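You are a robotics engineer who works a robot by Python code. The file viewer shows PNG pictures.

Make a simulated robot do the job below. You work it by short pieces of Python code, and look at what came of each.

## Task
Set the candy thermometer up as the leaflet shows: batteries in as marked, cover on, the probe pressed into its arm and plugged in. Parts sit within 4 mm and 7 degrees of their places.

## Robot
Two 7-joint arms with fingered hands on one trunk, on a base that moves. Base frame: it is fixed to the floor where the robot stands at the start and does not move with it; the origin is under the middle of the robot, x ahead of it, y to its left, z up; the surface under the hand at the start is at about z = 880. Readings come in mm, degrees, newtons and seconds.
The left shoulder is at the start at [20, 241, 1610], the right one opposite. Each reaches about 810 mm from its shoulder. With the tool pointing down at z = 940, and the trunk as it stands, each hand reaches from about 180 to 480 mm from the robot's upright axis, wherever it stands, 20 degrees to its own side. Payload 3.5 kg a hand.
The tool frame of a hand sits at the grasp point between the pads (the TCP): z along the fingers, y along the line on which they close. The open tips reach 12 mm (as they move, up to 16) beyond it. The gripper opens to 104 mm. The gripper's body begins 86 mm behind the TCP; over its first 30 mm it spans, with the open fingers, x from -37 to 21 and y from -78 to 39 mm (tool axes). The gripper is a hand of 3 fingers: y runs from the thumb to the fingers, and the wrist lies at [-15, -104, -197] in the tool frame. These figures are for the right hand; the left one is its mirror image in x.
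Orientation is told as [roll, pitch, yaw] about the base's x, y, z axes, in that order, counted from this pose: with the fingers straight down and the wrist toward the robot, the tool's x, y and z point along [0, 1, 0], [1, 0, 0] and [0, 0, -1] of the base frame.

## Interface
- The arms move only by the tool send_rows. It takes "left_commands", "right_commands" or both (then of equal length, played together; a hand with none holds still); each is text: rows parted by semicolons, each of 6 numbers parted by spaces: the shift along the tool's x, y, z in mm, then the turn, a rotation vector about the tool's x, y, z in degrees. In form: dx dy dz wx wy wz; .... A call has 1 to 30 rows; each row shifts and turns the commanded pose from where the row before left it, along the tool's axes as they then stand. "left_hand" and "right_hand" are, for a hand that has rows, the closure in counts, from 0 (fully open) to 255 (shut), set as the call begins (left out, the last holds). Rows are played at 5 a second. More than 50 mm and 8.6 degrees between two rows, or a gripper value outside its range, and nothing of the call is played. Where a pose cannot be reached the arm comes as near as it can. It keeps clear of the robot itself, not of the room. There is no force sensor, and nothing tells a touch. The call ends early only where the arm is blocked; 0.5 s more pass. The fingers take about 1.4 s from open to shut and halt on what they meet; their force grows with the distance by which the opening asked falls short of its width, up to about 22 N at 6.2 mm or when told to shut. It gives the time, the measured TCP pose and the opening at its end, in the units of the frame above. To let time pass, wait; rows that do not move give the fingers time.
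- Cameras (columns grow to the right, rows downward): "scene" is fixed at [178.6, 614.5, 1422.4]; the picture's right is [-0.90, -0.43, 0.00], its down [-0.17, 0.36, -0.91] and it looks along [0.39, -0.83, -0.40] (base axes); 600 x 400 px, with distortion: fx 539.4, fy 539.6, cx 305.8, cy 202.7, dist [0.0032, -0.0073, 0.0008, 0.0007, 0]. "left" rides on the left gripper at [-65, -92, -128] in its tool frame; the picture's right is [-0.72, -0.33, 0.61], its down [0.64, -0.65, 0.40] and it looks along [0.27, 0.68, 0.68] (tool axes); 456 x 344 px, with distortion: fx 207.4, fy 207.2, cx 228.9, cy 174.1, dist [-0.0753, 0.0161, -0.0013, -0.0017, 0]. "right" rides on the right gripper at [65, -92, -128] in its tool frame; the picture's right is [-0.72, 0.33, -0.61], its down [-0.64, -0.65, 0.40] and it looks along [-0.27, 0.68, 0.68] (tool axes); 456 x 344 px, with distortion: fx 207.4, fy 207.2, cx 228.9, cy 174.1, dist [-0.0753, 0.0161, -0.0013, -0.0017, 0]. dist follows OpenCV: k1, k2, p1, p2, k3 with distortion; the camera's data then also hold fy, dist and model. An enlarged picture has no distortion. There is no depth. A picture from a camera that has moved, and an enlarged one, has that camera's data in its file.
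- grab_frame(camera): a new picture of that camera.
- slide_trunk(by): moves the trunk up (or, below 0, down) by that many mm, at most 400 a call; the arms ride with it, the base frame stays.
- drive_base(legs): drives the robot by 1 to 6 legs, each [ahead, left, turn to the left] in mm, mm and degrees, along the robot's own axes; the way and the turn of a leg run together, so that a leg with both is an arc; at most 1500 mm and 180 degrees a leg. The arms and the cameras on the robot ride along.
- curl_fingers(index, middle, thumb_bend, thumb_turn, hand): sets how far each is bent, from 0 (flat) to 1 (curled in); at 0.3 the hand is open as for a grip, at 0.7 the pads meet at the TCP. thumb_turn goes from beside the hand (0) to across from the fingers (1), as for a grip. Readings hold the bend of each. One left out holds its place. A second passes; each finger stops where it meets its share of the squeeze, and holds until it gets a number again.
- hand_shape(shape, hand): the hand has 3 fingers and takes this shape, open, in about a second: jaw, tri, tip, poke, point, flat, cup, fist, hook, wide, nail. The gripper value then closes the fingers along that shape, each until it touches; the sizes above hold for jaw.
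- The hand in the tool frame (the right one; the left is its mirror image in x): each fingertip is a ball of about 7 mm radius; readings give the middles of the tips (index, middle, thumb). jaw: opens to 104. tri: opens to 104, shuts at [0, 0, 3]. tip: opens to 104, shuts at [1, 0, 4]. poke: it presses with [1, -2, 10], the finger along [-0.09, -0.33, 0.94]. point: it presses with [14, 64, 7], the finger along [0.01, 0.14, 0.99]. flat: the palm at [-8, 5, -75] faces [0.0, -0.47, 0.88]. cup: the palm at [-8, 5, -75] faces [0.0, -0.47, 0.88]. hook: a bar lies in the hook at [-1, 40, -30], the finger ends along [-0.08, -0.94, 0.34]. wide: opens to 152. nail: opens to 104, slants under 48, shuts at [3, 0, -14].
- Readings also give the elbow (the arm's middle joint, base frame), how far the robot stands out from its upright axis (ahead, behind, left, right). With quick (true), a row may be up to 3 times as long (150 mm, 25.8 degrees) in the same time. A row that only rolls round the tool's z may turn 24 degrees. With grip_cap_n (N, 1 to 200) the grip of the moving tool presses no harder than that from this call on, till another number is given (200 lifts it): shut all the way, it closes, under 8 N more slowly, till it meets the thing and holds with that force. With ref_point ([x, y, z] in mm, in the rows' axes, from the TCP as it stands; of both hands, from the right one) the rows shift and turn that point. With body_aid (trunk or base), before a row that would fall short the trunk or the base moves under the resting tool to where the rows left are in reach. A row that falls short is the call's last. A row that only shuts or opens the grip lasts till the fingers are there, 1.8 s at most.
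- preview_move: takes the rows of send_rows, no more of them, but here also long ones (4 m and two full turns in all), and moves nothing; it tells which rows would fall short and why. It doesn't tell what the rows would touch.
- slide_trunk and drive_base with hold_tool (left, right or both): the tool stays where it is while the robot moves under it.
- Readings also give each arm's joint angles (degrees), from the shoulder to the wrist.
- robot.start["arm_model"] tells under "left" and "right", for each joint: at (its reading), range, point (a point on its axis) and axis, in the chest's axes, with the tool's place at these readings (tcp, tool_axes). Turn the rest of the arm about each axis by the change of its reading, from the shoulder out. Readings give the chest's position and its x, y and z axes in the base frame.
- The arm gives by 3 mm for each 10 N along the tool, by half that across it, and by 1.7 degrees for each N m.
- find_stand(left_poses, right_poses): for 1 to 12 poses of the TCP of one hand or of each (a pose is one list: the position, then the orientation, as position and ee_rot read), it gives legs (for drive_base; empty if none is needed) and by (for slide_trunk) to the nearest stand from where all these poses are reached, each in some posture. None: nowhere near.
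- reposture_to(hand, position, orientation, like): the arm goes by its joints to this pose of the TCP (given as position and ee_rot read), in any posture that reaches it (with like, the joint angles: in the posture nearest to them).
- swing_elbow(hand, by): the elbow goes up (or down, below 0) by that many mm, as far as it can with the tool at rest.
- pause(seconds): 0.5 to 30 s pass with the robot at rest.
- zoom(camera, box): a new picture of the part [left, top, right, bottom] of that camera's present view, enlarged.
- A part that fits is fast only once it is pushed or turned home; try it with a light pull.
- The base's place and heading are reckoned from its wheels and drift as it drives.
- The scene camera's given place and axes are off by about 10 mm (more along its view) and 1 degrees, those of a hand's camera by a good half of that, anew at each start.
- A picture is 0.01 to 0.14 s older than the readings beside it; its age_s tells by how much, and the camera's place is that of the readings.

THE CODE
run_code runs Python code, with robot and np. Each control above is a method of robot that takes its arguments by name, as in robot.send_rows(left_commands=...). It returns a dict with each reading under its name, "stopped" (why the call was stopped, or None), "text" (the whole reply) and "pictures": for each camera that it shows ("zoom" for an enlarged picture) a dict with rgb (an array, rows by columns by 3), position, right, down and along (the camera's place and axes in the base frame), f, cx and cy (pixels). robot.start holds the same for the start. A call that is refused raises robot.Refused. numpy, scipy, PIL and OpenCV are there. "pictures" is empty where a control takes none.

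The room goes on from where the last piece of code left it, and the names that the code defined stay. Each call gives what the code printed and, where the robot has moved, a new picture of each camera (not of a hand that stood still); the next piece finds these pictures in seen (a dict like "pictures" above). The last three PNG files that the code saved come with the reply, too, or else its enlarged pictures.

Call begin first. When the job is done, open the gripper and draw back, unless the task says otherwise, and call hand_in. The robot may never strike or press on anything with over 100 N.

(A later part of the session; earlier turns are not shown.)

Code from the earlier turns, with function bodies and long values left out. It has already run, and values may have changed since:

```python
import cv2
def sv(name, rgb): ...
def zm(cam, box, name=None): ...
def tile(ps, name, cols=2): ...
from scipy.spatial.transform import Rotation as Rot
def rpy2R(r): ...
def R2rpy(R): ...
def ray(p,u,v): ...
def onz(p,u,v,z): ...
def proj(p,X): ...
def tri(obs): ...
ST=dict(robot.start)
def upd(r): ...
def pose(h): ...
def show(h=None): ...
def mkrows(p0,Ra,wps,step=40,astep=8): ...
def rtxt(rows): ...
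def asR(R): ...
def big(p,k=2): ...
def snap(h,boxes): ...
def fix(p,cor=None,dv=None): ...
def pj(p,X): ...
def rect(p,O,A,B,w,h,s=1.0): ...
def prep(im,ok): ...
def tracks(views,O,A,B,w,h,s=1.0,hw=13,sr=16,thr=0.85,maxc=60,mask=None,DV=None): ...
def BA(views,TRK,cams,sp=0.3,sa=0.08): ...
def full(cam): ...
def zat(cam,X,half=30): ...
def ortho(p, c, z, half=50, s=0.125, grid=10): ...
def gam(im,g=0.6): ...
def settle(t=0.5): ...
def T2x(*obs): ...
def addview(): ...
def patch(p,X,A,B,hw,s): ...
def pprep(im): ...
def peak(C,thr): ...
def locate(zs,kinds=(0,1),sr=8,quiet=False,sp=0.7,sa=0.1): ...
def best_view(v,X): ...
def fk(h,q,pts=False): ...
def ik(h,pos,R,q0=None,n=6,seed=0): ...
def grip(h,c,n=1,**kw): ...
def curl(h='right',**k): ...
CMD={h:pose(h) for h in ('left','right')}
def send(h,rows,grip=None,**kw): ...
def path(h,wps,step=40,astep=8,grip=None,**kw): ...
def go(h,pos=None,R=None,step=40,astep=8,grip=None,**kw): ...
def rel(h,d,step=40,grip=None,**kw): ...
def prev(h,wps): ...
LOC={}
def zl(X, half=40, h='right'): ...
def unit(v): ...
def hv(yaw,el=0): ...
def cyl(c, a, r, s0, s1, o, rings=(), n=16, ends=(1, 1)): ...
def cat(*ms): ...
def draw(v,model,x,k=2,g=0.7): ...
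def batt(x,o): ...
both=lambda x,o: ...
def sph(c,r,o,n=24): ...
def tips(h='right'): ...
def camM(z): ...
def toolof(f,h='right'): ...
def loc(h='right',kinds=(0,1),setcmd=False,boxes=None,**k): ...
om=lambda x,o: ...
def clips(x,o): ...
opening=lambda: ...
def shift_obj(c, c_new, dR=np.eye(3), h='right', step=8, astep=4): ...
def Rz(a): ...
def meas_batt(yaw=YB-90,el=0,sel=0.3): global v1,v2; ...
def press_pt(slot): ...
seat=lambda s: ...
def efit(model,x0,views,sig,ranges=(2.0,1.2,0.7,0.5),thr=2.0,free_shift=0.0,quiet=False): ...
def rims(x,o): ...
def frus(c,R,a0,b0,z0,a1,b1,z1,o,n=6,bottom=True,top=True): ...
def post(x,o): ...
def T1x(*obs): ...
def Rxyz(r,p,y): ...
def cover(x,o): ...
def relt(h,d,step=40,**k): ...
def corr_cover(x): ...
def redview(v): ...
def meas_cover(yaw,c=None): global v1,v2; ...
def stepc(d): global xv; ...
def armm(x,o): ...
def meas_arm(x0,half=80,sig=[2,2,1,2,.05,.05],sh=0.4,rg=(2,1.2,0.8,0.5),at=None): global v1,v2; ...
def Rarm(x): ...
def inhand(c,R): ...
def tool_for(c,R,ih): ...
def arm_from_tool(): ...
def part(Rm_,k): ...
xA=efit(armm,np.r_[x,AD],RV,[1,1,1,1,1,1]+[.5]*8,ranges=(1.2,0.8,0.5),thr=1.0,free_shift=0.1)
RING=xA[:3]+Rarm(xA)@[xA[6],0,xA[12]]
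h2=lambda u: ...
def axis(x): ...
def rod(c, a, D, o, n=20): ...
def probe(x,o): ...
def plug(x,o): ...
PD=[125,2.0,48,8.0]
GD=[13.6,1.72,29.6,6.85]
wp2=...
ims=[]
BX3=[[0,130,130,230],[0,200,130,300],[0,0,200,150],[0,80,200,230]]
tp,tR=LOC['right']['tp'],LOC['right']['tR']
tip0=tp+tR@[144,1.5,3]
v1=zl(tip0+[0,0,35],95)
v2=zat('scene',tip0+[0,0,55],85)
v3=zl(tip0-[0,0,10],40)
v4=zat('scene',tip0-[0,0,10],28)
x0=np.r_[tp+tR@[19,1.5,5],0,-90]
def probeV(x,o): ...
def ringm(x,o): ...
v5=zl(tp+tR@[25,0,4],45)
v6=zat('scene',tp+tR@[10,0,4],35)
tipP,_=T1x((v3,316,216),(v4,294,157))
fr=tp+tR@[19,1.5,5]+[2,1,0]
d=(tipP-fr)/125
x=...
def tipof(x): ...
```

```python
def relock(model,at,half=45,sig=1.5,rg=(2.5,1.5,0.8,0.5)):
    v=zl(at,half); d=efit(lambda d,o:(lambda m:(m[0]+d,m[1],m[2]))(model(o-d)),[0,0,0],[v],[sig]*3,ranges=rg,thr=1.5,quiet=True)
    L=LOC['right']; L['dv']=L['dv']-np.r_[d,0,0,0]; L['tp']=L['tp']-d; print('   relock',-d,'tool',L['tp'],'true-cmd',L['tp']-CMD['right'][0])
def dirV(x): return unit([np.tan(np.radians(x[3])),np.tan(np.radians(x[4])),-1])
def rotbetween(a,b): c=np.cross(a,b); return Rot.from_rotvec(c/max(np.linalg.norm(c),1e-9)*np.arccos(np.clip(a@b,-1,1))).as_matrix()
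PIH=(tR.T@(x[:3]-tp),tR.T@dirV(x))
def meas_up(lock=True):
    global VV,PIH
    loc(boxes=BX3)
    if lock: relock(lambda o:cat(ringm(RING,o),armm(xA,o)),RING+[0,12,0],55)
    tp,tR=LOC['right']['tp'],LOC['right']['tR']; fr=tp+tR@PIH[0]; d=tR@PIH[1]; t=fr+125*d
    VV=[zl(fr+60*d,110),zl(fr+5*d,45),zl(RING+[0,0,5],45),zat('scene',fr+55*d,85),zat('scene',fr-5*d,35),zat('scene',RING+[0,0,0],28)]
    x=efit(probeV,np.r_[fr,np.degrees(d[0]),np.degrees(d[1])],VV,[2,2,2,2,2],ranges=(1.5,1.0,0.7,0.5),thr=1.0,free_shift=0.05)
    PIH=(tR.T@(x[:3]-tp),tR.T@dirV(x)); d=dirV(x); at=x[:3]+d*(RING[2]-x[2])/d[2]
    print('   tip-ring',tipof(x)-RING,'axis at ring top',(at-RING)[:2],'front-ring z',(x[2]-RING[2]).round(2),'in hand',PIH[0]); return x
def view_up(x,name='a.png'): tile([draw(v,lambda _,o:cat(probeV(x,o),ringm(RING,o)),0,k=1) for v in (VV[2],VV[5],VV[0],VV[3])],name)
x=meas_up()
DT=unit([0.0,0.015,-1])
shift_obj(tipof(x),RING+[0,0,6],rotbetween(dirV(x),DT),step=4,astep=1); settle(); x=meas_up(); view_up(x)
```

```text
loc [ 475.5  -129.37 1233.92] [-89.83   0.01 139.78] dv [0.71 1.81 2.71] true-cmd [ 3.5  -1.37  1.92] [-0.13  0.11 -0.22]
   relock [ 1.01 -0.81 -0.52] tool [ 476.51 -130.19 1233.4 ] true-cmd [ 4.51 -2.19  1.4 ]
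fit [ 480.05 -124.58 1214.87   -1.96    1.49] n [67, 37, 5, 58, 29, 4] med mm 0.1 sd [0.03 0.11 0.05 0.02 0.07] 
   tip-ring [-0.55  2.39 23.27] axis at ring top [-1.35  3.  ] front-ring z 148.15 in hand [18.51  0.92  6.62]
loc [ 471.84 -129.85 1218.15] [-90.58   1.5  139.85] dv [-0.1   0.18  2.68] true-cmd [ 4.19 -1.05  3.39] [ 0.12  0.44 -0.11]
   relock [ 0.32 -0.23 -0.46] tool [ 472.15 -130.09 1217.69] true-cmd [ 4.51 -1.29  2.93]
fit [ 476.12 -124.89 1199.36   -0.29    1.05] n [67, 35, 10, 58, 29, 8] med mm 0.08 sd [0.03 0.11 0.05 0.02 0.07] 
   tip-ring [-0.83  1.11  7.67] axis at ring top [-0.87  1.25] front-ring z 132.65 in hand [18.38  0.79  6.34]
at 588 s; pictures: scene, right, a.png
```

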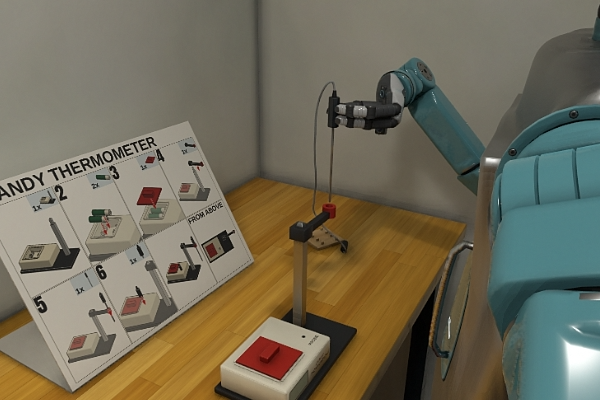

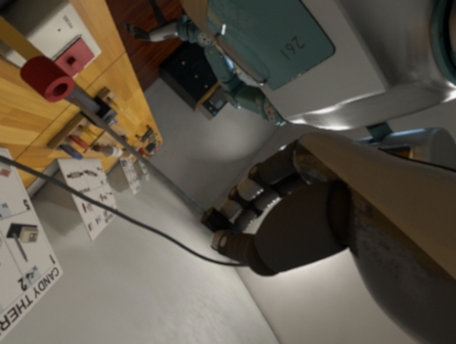

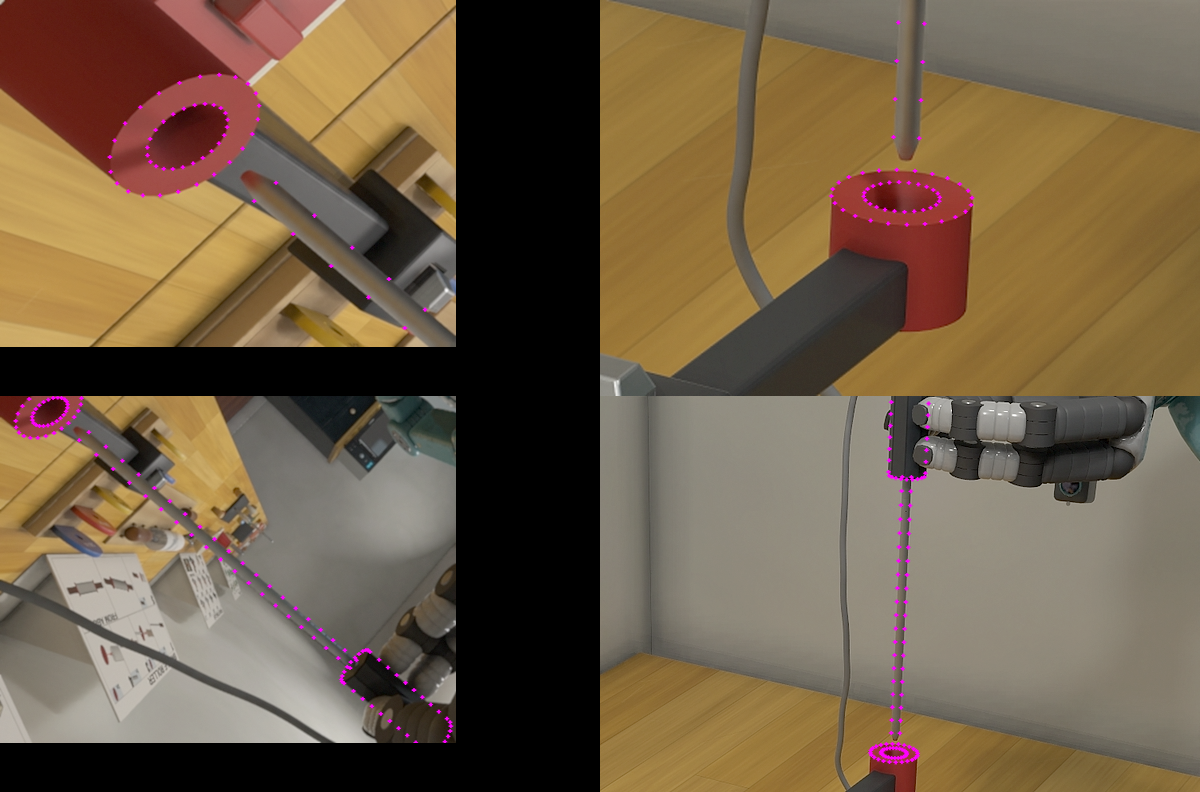

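```python
def at_ring(x): d=dirV(x); return x[:3]+d*(RING[2]-12-x[2])/d[2]
BORE=RING-12*Rarm(xA)[:,2]
def descend(x,dz,k=0.8,step=2.5):
    e=(BORE-at_ring(x))*k; e[2]=0
    rel('right',e+DT*dz,step=step); settle(); return meas_up()
for dz in (12,10,12,20):
    x=descend(x,dz)
view_up(x)
```

```text
loc [ 471.76 -130.7  1206.18] [-90.62   1.51 139.84] dv [0.24 1.76 1.53] true-cmd [ 3.41 -1.15  3.42] [ 0.14  0.41 -0.12]
   relock [ 0.61  0.01 -0.2 ] tool [ 472.37 -130.7  1205.98] true-cmd [ 4.02 -1.14  3.22]
fit [ 476.52 -124.62 1187.31   -0.28    3.67] n [63, 31, 12, 61, 31, 11] med mm 0.15 sd [0.03 0.11 0.05 0.02 0.08] 
   tip-ring [-0.41  7.09 -4.15] axis at ring top [-0.39  6.83] front-ring z 120.59 in hand [18.72  1.24  7.12]
loc [ 472.31 -136.63 1196.09] [-90.64   1.48 139.84] dv [0.77 1.28 0.76] true-cmd [ 3.64 -1.39  3.33] [ 0.17  0.41 -0.12]
   relock [ 0.54  0.69 -0.27] tool [ 472.85 -135.94 1195.82] true-cmd [ 4.18 -0.7   3.05]
fit [ 476.89 -129.71 1177.15    0.      2.97] n [67, 39, 17, 60, 29, 14] med mm 0.1 sd [0.03 0.11 0.06 0.02 0.08] 
   tip-ring [  0.56   0.49 -14.4 ] axis at ring top [ 0.56 -0.26] front-ring z 110.43 in hand [18.72  1.42  7.16]
loc [ 470.24 -136.33 1182.95] [-90.68   1.51 139.84] dv [1.67 1.17 1.26] true-cmd [ 2.06 -1.22  2.18] [ 0.19  0.36 -0.12]
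   relock [ 0.98  0.23 -0.06] tool [ 471.22 -136.11 1182.89] true-cmd [ 3.04 -0.99  2.13]
fit [ 475.29 -129.65 1164.15    0.22    2.81] n [61, 36, 17, 59, 34, 15] med mm 0.11 sd [0.03 0.11 0.06 0.02 0.08] 
   tip-ring [ -0.57   0.19 -27.41] axis at ring top [-0.67 -1.15] front-ring z 97.43 in hand [18.8   1.55  7.34]
loc [ 471.27 -134.89 1164.41] [-90.65   1.5  139.82] dv [1.11 0.81 0.99] true-cmd [ 2.63 -0.77  3.65] [ 0.17  0.39 -0.14]
   relock [ 0.8  -0.44  0.03] tool [ 472.08 -135.33 1164.44] true-cmd [ 3.44 -1.21  3.68]
fit [ 476.08 -128.49 1145.73   -0.27    2.75] n [64, 37, 16, 62, 33, 15] med mm 0.12 sd [0.03 0.11 0.06 0.02 0.08] 
   tip-ring [ -0.83   1.23 -45.84] axis at ring top [-0.62 -0.98] front-ring z 79.01 in hand [18.76  1.84  7.6 ]
at 598 s; pictures: scene, right, a.png
```

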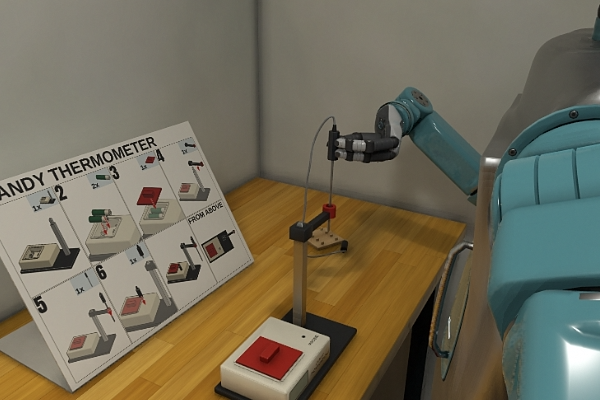

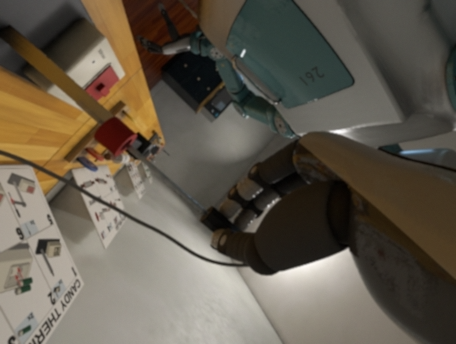

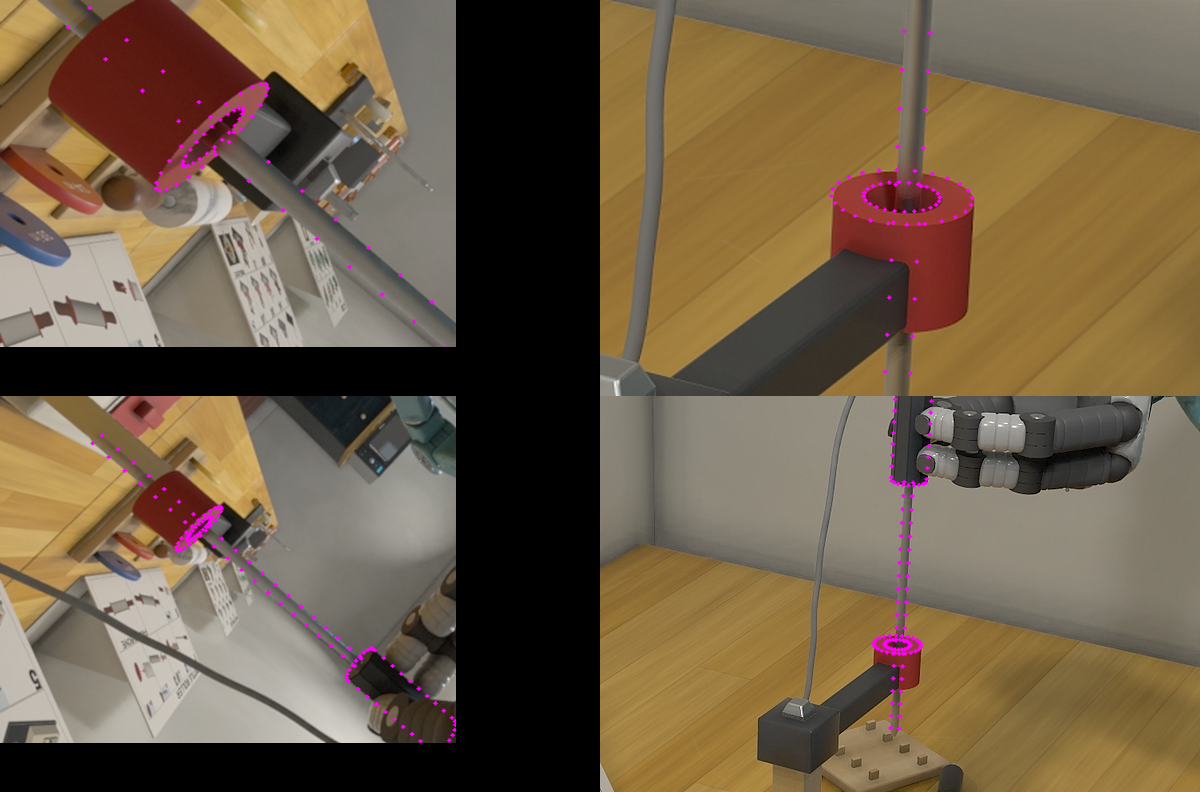

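```python
def descend2(x,dz,k=0.7,step=3):
    h=x[2]-RING[2]-dz; tgt=RING-DT*h; e=(tgt-x[:3]); e[:2]=np.clip(e[:2]*k,-2.5,2.5)
    rel('right',e,step=step); settle(); return meas_up()
for dz in (17,20,17,12):
    x=descend2(x,dz)
view_up(x); show('right')
```

```text
loc [ 471.47 -132.64 1147.14] [-90.65   1.54 139.85] dv [0.21 2.11 2.37] true-cmd [ 2.65 -1.02  3.38] [ 0.14  0.36 -0.12]
   relock [ 0.68 -1.06  0.34] tool [ 472.14 -133.7  1147.47] true-cmd [ 3.33 -2.08  3.71]
fit [ 476.24 -126.28 1128.83   -0.43    1.93] n [65, 35, 22, 62, 36, 16] med mm 0.11 sd [0.03 0.1  0.06 0.02 0.07] 
   tip-ring [ -1.04   1.65 -62.81] axis at ring top [-0.56 -0.47] front-ring z 62.12 in hand [18.69  2.15  8.1 ]
loc [ 473.25 -131.69 1126.32] [-90.64   1.48 139.89] dv [0.46 1.18 1.17] true-cmd [ 4.37 -1.43  2.56] [ 0.17  0.41 -0.07]
   relock [0.37 2.07 0.24] tool [ 473.62 -129.62 1126.56] true-cmd [4.75 0.64 2.8 ]
fit [ 477.5  -124.98 1107.54   -0.48    1.74] n [63, 38, 28, 63, 37, 16] med mm 0.1 sd [0.03 0.1  0.05 0.02 0.07] 
   tip-ring [  0.12   2.53 -84.11] axis at ring top [ 0.83 -0.03] front-ring z 40.82 in hand [19.08  0.51  5.83]
loc [ 471.92 -131.17 1110.02] [-90.62   1.5  139.91] dv [-0.32  1.78  1.56] true-cmd [ 3.87 -1.54  3.26] [ 0.14  0.41 -0.05]
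   relock [0.24 1.   0.35] tool [ 472.16 -130.17 1110.37] true-cmd [ 4.1  -0.55  3.62]
fit [ 476.37 -124.49 1090.96    0.17    1.22] n [61, 37, 35, 64, 36, 29] med mm 0.12 sd [0.03 0.09 0.05 0.02 0.07] 
   tip-ring [   0.42    1.89 -100.72] axis at ring top [ 0.12 -0.26] front-ring z 24.25 in hand [19.47  0.94  6.85]
loc [ 471.33 -131.22 1097.64] [-90.62   1.52 139.9 ] dv [1.77 0.82 1.8 ] true-cmd [ 3.31 -2.01  2.89] [ 0.14  0.4  -0.06]
   relock [0.46 0.5  0.43] tool [ 471.79 -130.72 1098.07] true-cmd [ 3.76 -1.51  3.32]
fit [ 476.16 -124.48 1078.65    0.35    1.48] n [67, 33, 33, 64, 32, 27] med mm 0.13 sd [0.03 0.09 0.05 0.02 0.07] 
   tip-ring [   0.59    2.47 -113.02] axis at ring top [-0.1  -0.46] front-ring z 11.94 in hand [19.48  1.19  7.38]
right [469.5, -132.0, 1096.0] [-90.5, 1.5, 139.9] w 10.3 q [2.4, 24.8, 14.9, 112.9, 116.8, -90.1, -156.2] el [161.4, -325.9, 1017.8]
at 608 s; pictures: scene, right, a.png
```

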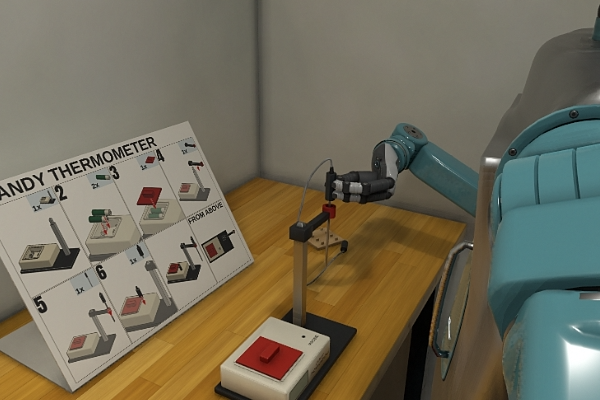

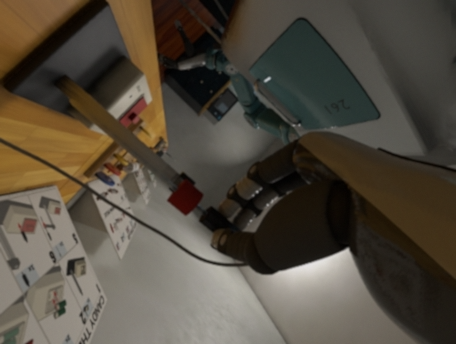

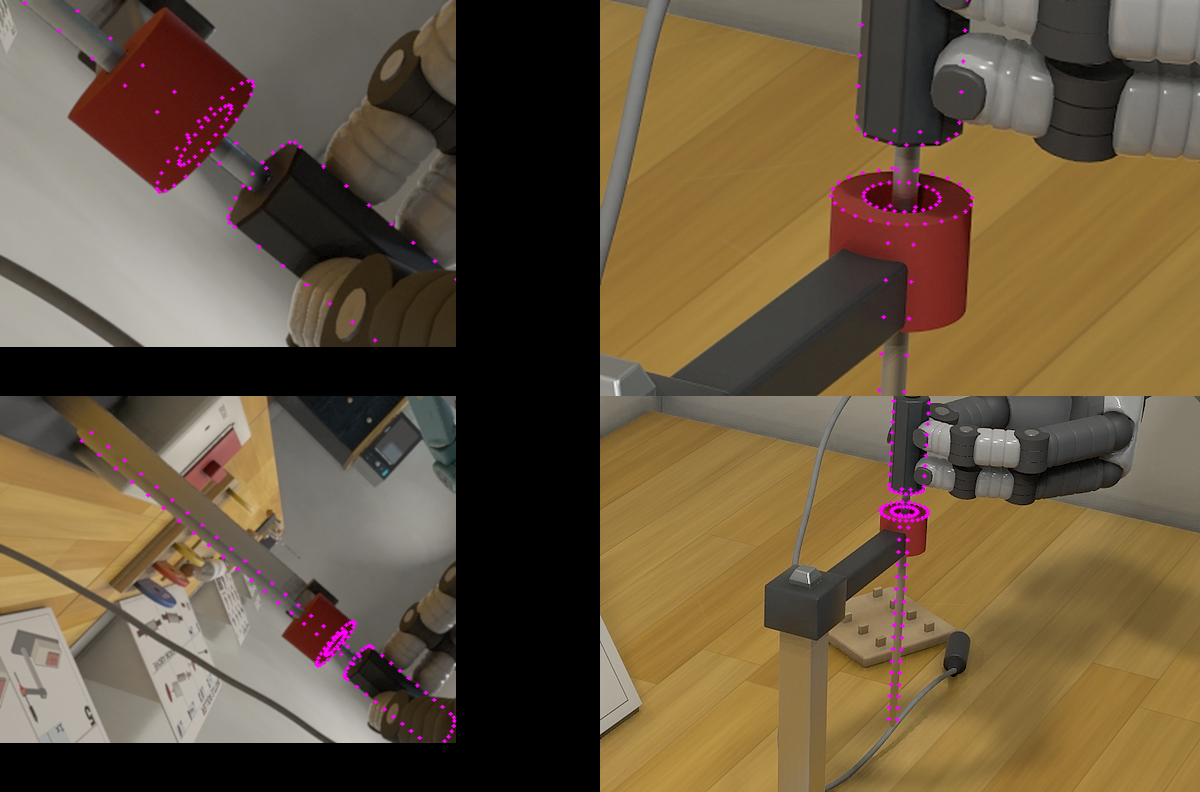

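```python
def shifted(model): return lambda d,o:(lambda m:(m[0]+d,m[1],m[2]))(model(o-d))
ringside=lambda o: cyl(RING,Rarm(xA)[:,2],11.0,-17,0,o,n=6,ends=(1,0))
def press_state(zf):
    global vz
    vz=zat('scene',RING+[0,10,0],28)
    d=efit(shifted(ringside),[0,0,0],[vz],[1,.01,2],ranges=(2,1,0.5),thr=1.5,quiet=True)
    f=efit(shifted(lambda o:cyl(np.r_[RING[:2]+[0,-0.3],zf],-DT,8,0,30,o,n=4,ends=(1,0))),[0,0,0],[vz],[1,.01,3],ranges=(2.5,1.2,0.6),thr=1.5,quiet=True)
    print('ring shift',d,'front z',round(zf+f[2],2),'gap',round(zf+f[2]-RING[2]-d[2],2),'reading-cmd',np.array(ST['right_position'])-CMD['right'][0]); return zf+f[2],d
zf=x[2]; zf,d=press_state(zf); ims=[]
for i in range(6):
    rel('right',DT*2.5,step=1.25); settle(); zf,d=press_state(max(zf-1.5,RING[2])); ims.append(gam(vz['rgb']))
    if d[2]<-1.5: break
tile(ims,'a.png',3)
```

```text
ring shift [ 0.03  0.   -1.15] front z 1078.75 gap 13.18 reading-cmd [ 1.48 -2.79  1.25]
ring shift [ 0.02  0.   -1.08] front z 1076.65 gap 11.02 reading-cmd [ 0.88 -2.93  1.35]
ring shift [-0.21 -0.   -1.16] front z 1073.71 gap 8.16 reading-cmd [ 1.28 -3.46  0.25]
ring shift [-0.3   0.   -1.23] front z 1070.39 gap 4.9 reading-cmd [ 0.08 -1.7   0.15]
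ring shift [-0.2  -0.   -1.14] front z 1068.51 gap 2.93 reading-cmd [ 0.58 -3.14  1.75]
ring shift [-0.05  0.   -1.43] front z 1066.26 gap 0.97 reading-cmd [-0.52 -1.58  2.15]
ring shift [-0.34  0.   -2.35] front z 1065.58 gap 1.22 reading-cmd [ 0.98 -3.51  2.75]
at 615 s; pictures: scene, right, a.png
```

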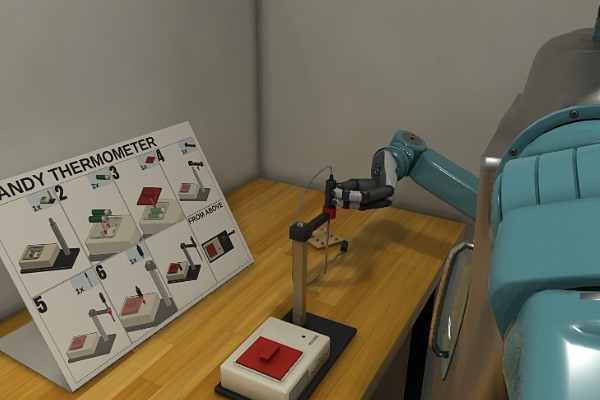

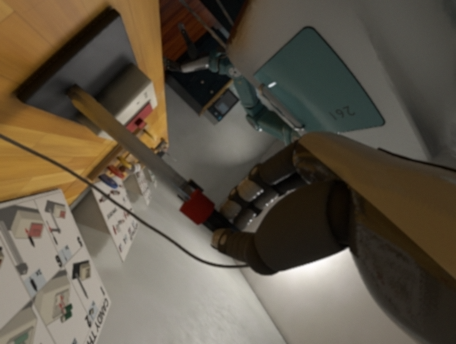

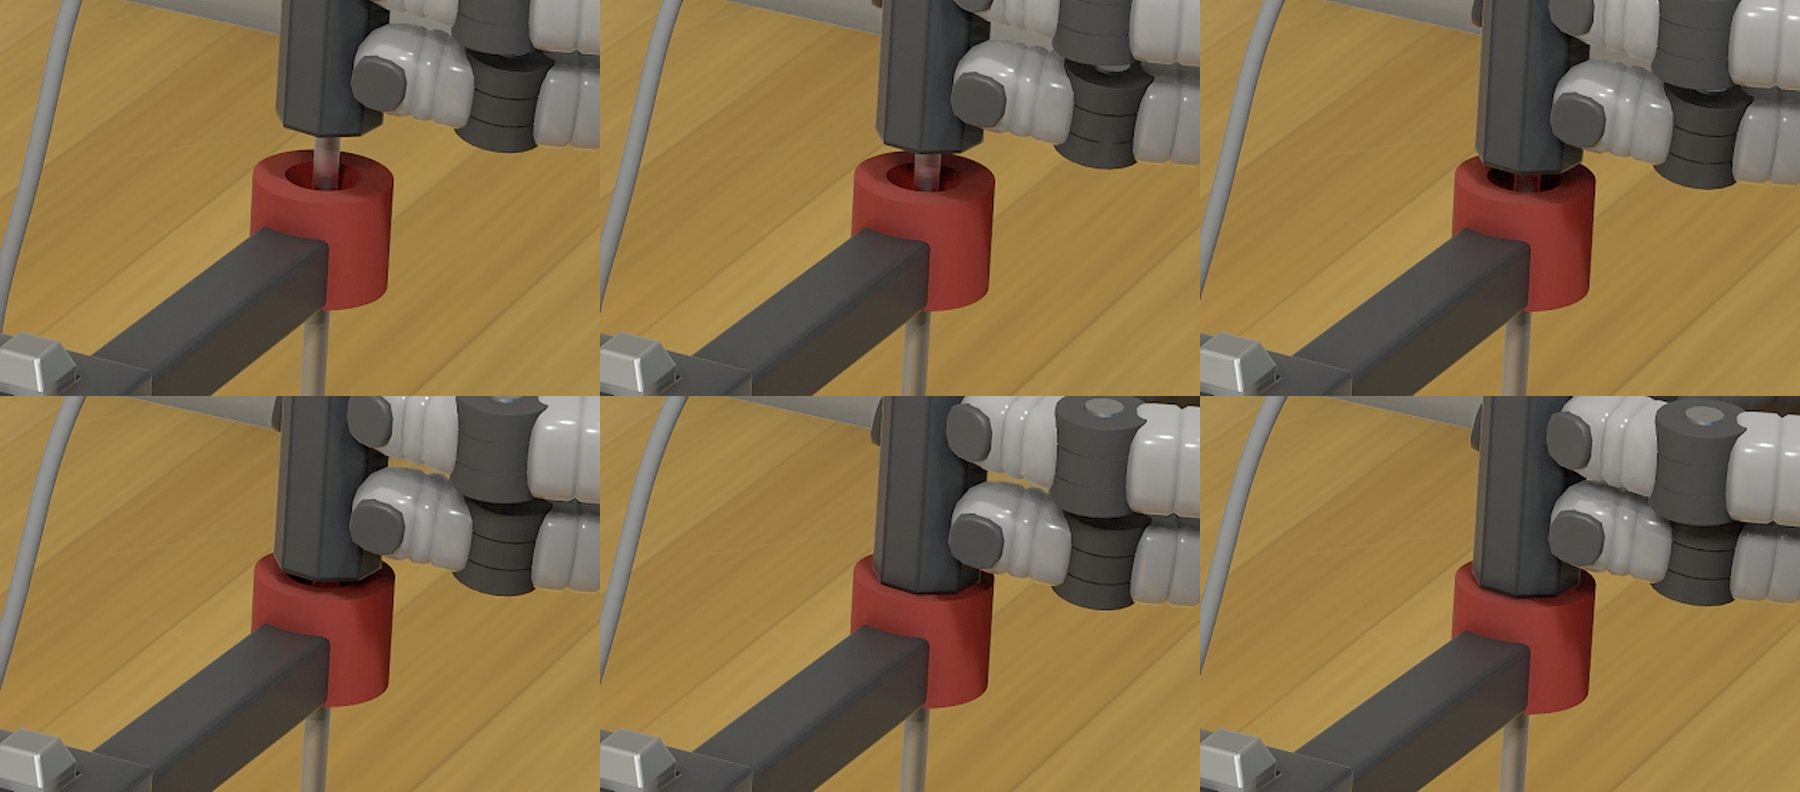

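```python
import inspect
show('right')
```

```text
right [469.0, -132.5, 1082.5] [-90.8, 1.5, 139.9] w 10.0 q [1.6, 24.0, 14.5, 111.3, 116.0, -90.7, -158.8] el [156.8, -319.5, 1017.2]
at 615 s; pictures: none, as the robot has not moved
```

```python
s=full('scene'); sv('a.png',big(s,2))
z1=zat('scene',RING+[0,10,0],28); z2=zat('scene',[470,0,900],70)
r=full('right')
tile([z1,z2],'b.png',1)
sv('c.png',big(r,2))
print(PD,GD)
```

```text
[125, 2.0, 48, 8.0] [13.6, 1.72, 29.6, 6.85]
at 615 s; pictures: a.png, b.png, c.png
```

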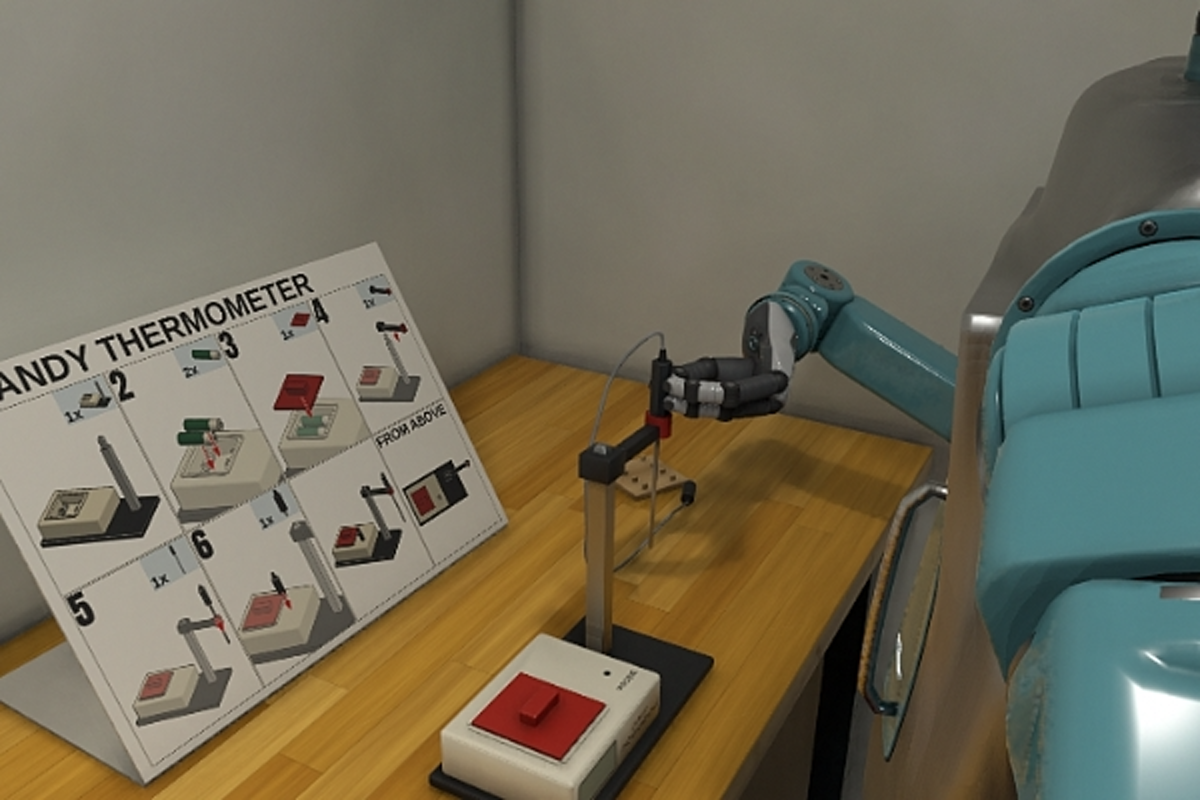

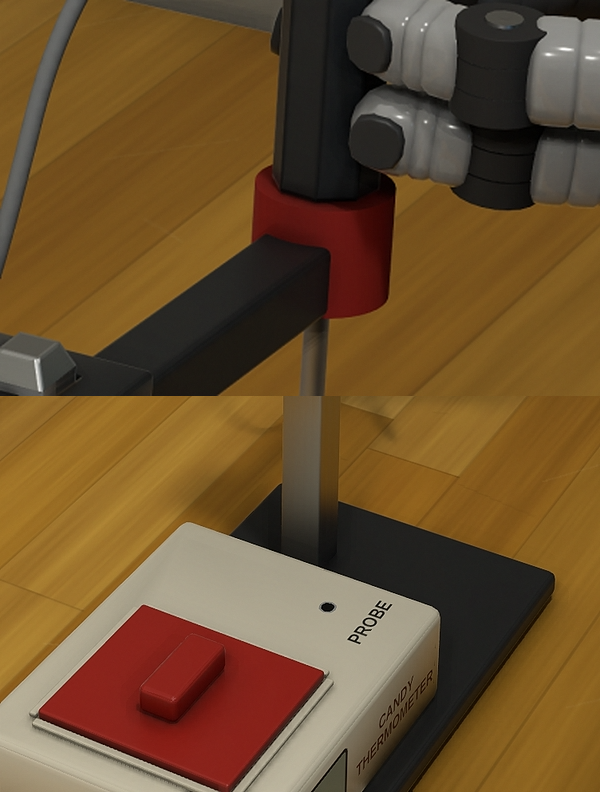

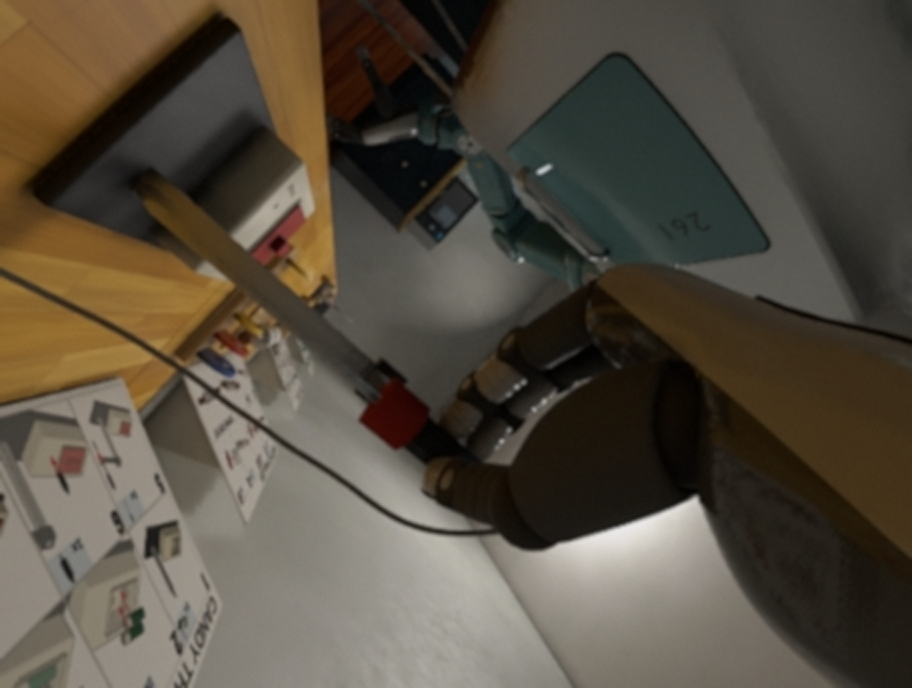

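```python
a=zm('scene',[150,222,225,290]); b=zm('scene',[55,268,135,370]); c=zm('scene',[105,235,185,340])
tile([a,b,c],'a.png',2)
loc(boxes=BX3)
z=zl(RING+[0,0,-5],30); sv('b.png',gam(big(z,2),0.5))
```

```text
loc [ 470.9  -130.49 1084.19] [-90.75   1.61 139.83] dv [1.04 1.3  1.6 ] true-cmd [ 2.88 -1.5   4.44] [ 0.18  0.24 -0.13]
at 616 s; pictures: scene, a.png, b.png
```

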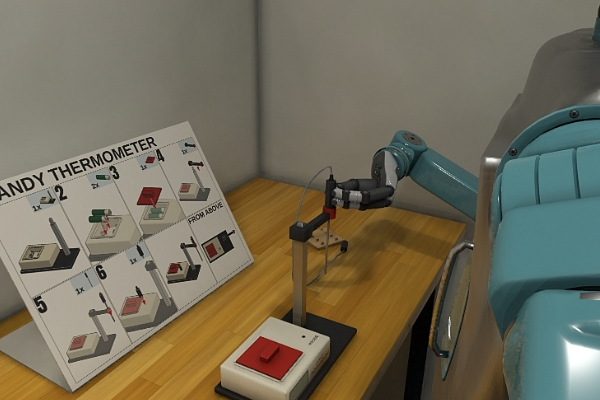

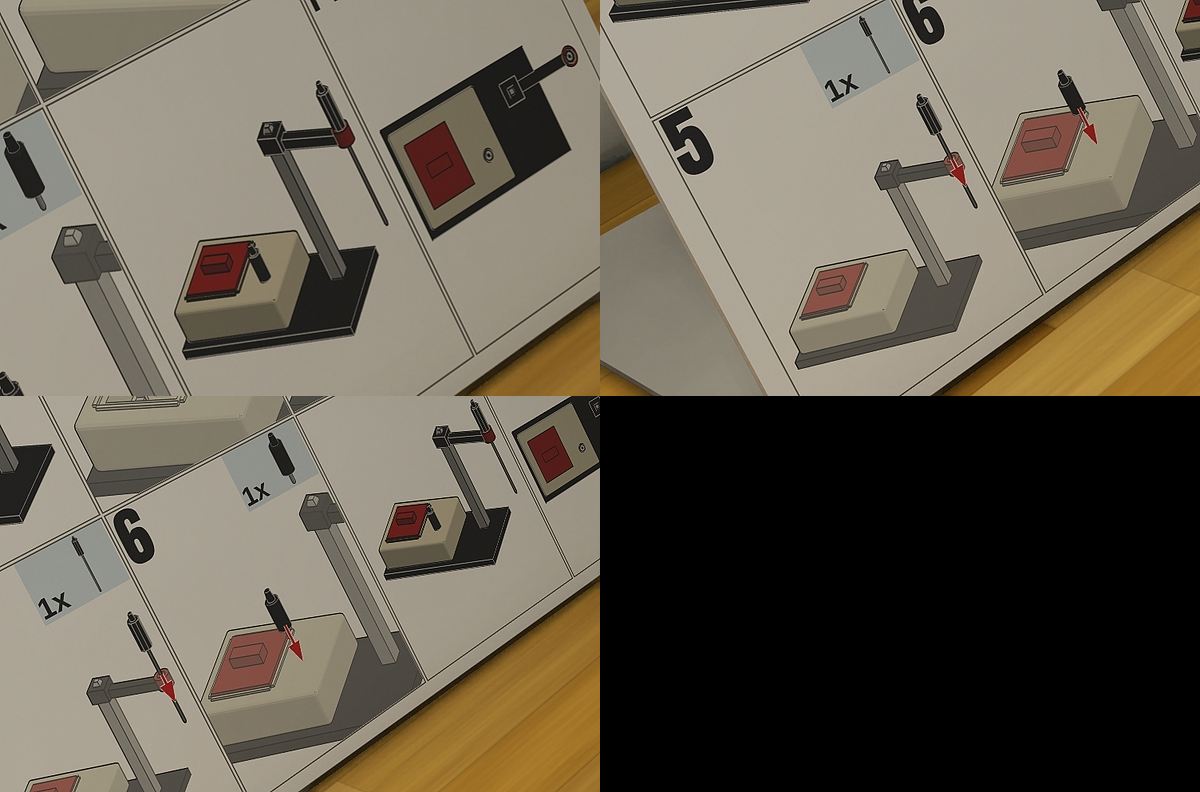

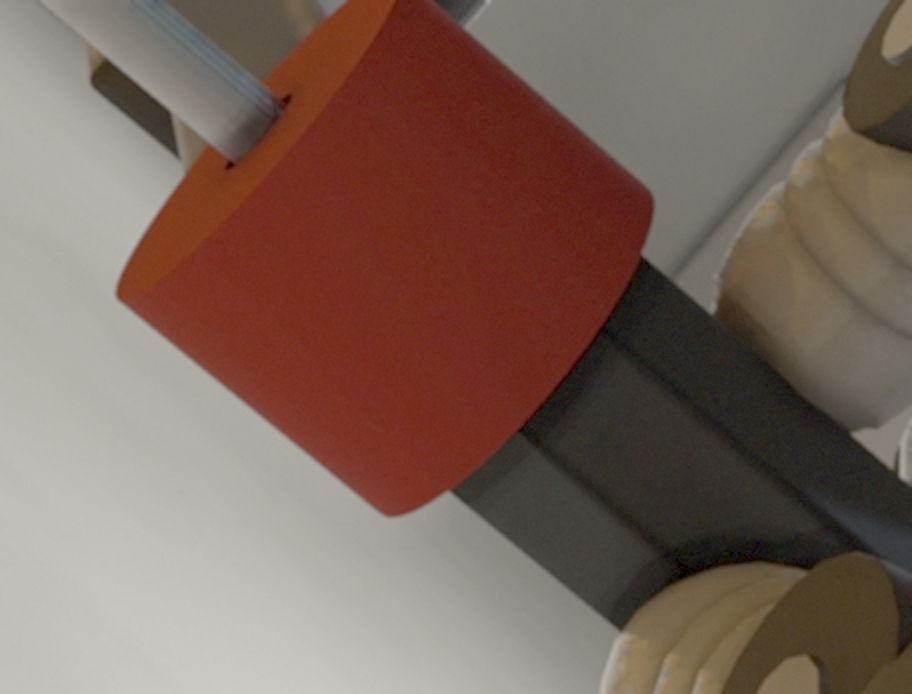

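```python
zf,d=press_state(1065.6); ims=[vz]
for k in range(3):
    rel('right',-DT*2.5,step=3); settle(0.5)
    zf,d=press_state(zf+1.5); ims.append(vz)
tile(ims,'a.png',2)
```

```text
ring shift [-0.6  -0.   -0.29] front z 1065.59 gap -0.84 reading-cmd [ 0.68 -3.41  2.85]
ring shift [-0.5  -0.   -1.57] front z 1066.32 gap 1.17 reading-cmd [ 0.98 -3.48  0.95]
ring shift [-0.82 -0.    0.51] front z 1068.26 gap 1.04 reading-cmd [ 0.28 -2.84  1.15]
ring shift [-0.12 -0.    0.77] front z 1070.71 gap 3.22 reading-cmd [ 0.68 -1.6   1.45]
at 619 s; pictures: scene, right, a.png
```

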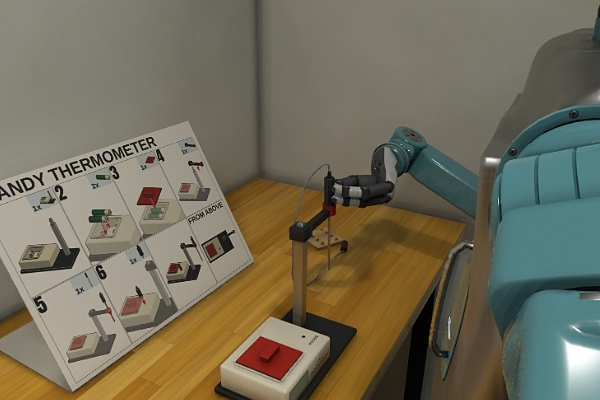

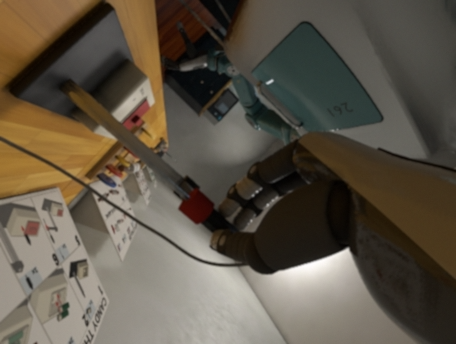

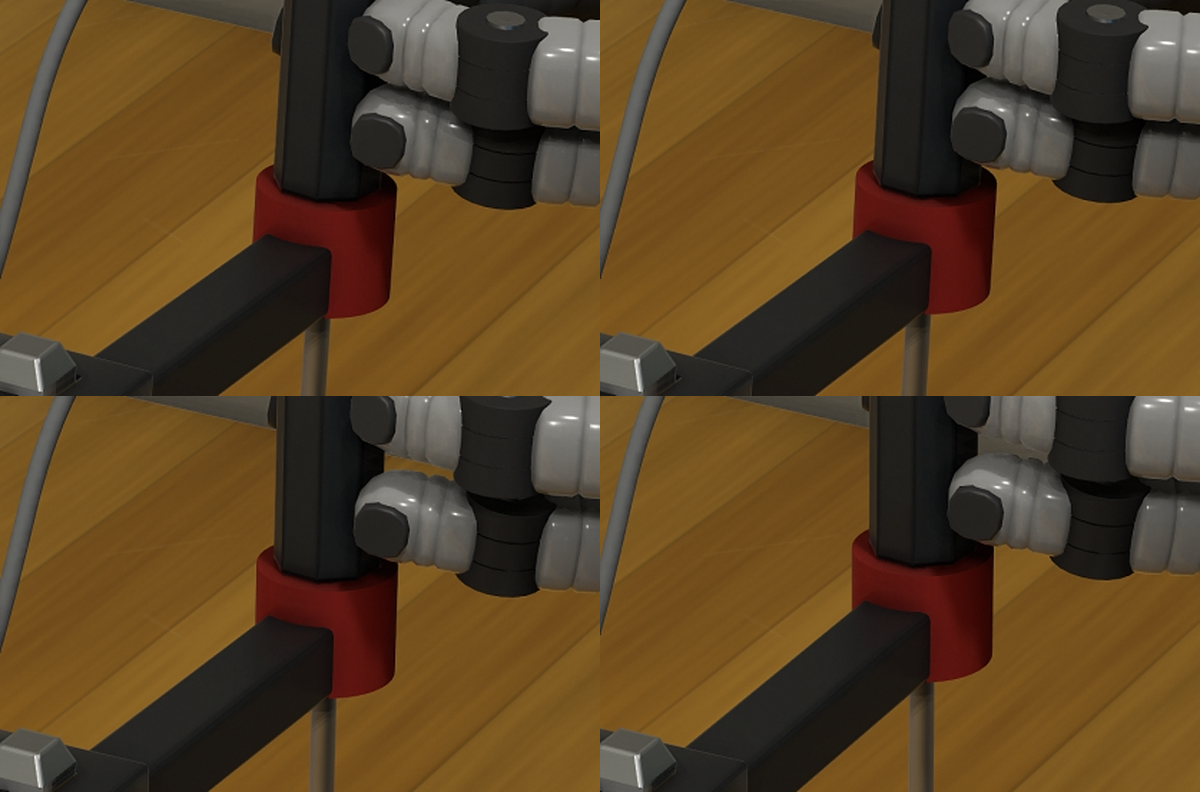

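```python
ims=[]
def look2():
    a=zat('scene',RING+[0,40,-5],36); b=zat('scene',[470,0,900],70); return [a,b]
ims+=look2()
for k in range(2):
    rel('right',-DT*2.0,step=3); settle(0.5)
    print('reading-cmd',np.array(ST['right_position'])-CMD['right'][0]); ims+=look2()
tile(ims,'a.png',2)
```

```text
reading-cmd [ 1.58 -3.57  1.15]
reading-cmd [ 0.38 -2.64  2.85]
at 621 s; pictures: scene, right, a.png
```

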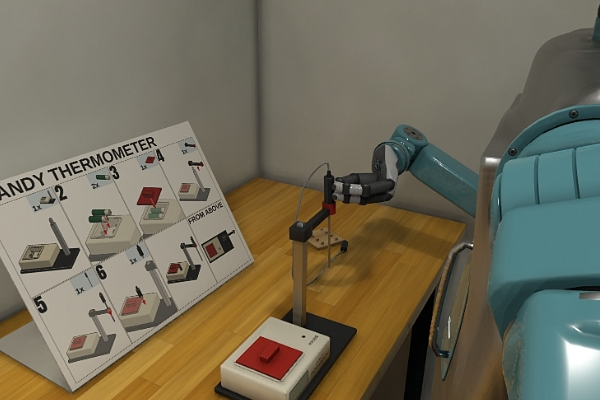

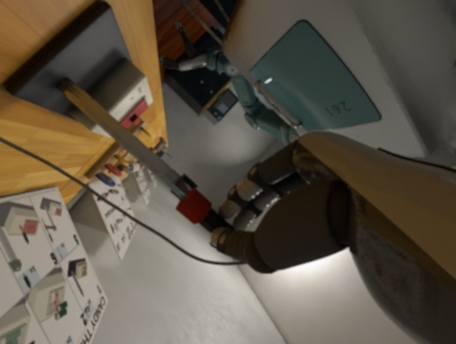

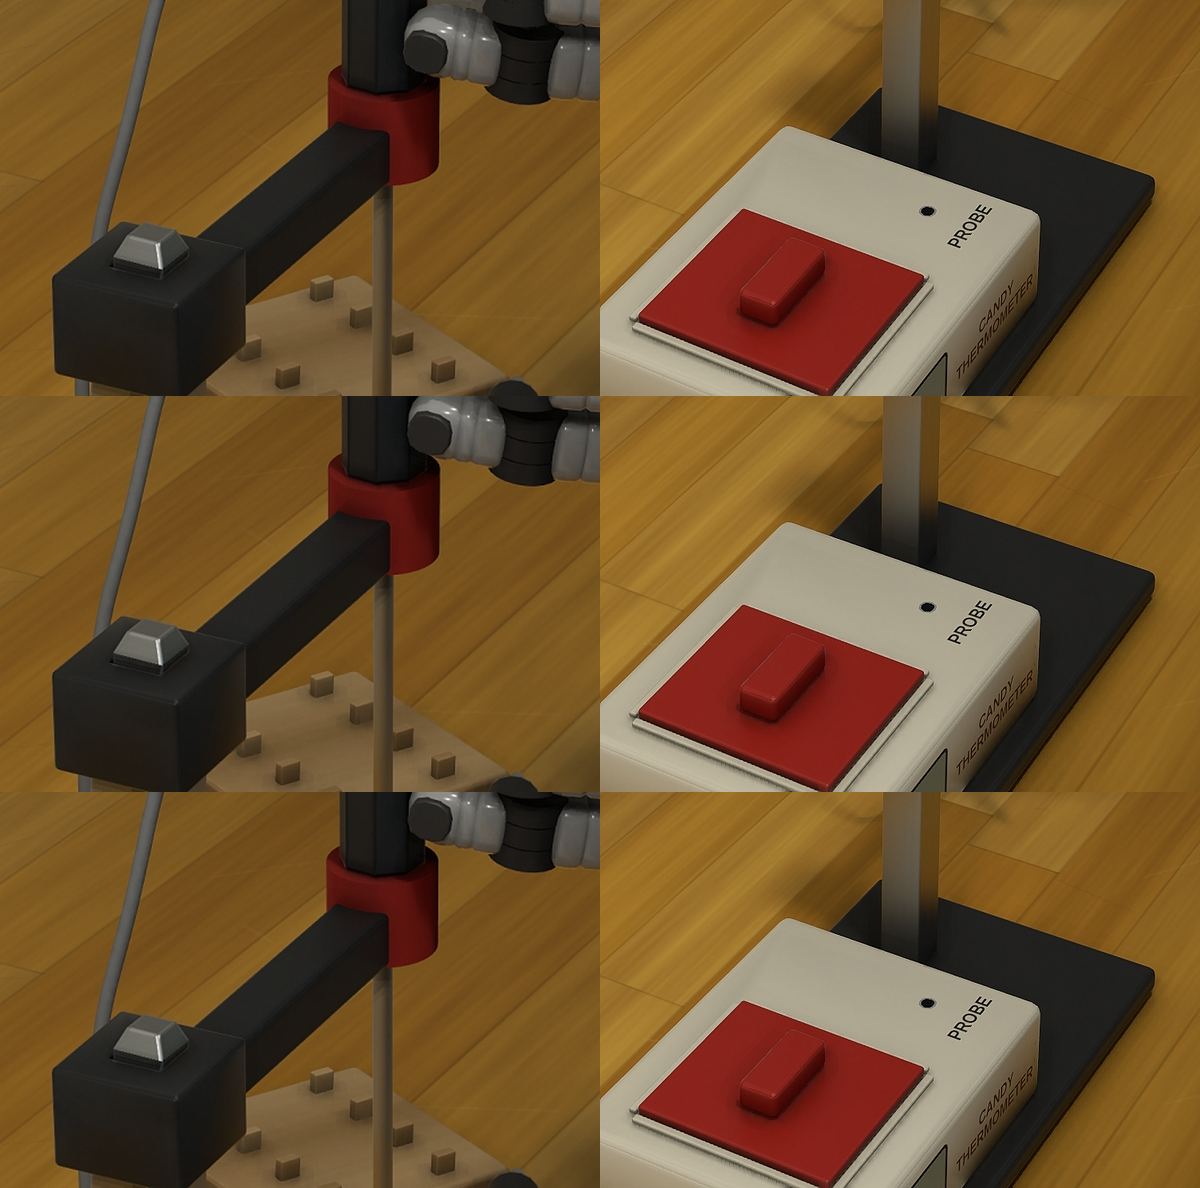

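```python
base0=ims[1]
def boxshift():
    b=zat('scene',[470,0,900],70)
    A=cv2.cvtColor(base0['rgb'],cv2.COLOR_RGB2GRAY).astype(np.float32)[200:390,20:340]; B=cv2.cvtColor(b['rgb'],cv2.COLOR_RGB2GRAY).astype(np.float32)[200:390,20:340]
    (dx,dy),_=cv2.phaseCorrelate(A,B,cv2.createHanningWindow(A.shape[::-1],cv2.CV_32F)); print('box shift px',round(dx,2),round(dy,2)); return np.hypot(dx,dy)
ims2=[]
rel('right',DT*11.5,step=3); settle(0.5)
print('reading-cmd',np.array(ST['right_position'])-CMD['right'][0]); boxshift(); ims2.append(zat('scene',RING+[0,40,-5],36))
for k in range(3):
    rel('right',DT*1.5,step=3); settle(0.5)
    print('reading-cmd',np.array(ST['right_position'])-CMD['right'][0]); s=boxshift(); ims2.append(zat('scene',RING+[0,40,-5],36))
    if s>1.5: break
tile(ims2,'a.png',2)
```

```text
off by [ 0.18 -5.21  3.25] 0.4
reading-cmd [ 0.18 -5.31  3.05]
box shift px 0.03 0.02
off by [ 0.18 -5.44  4.25] 0.4
reading-cmd [ 1.18 -6.34  3.65]
box shift px 0.02 0.02
off by [-0.92 -4.66  5.05] 0.5
reading-cmd [-0.92 -4.66  4.75]
box shift px 0.03 0.01
off by [-1.12 -4.38  4.95] 0.5
reading-cmd [-1.12 -4.38  4.85]
box shift px 0.04 0.01
at 626 s; pictures: scene, right, a.png
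```

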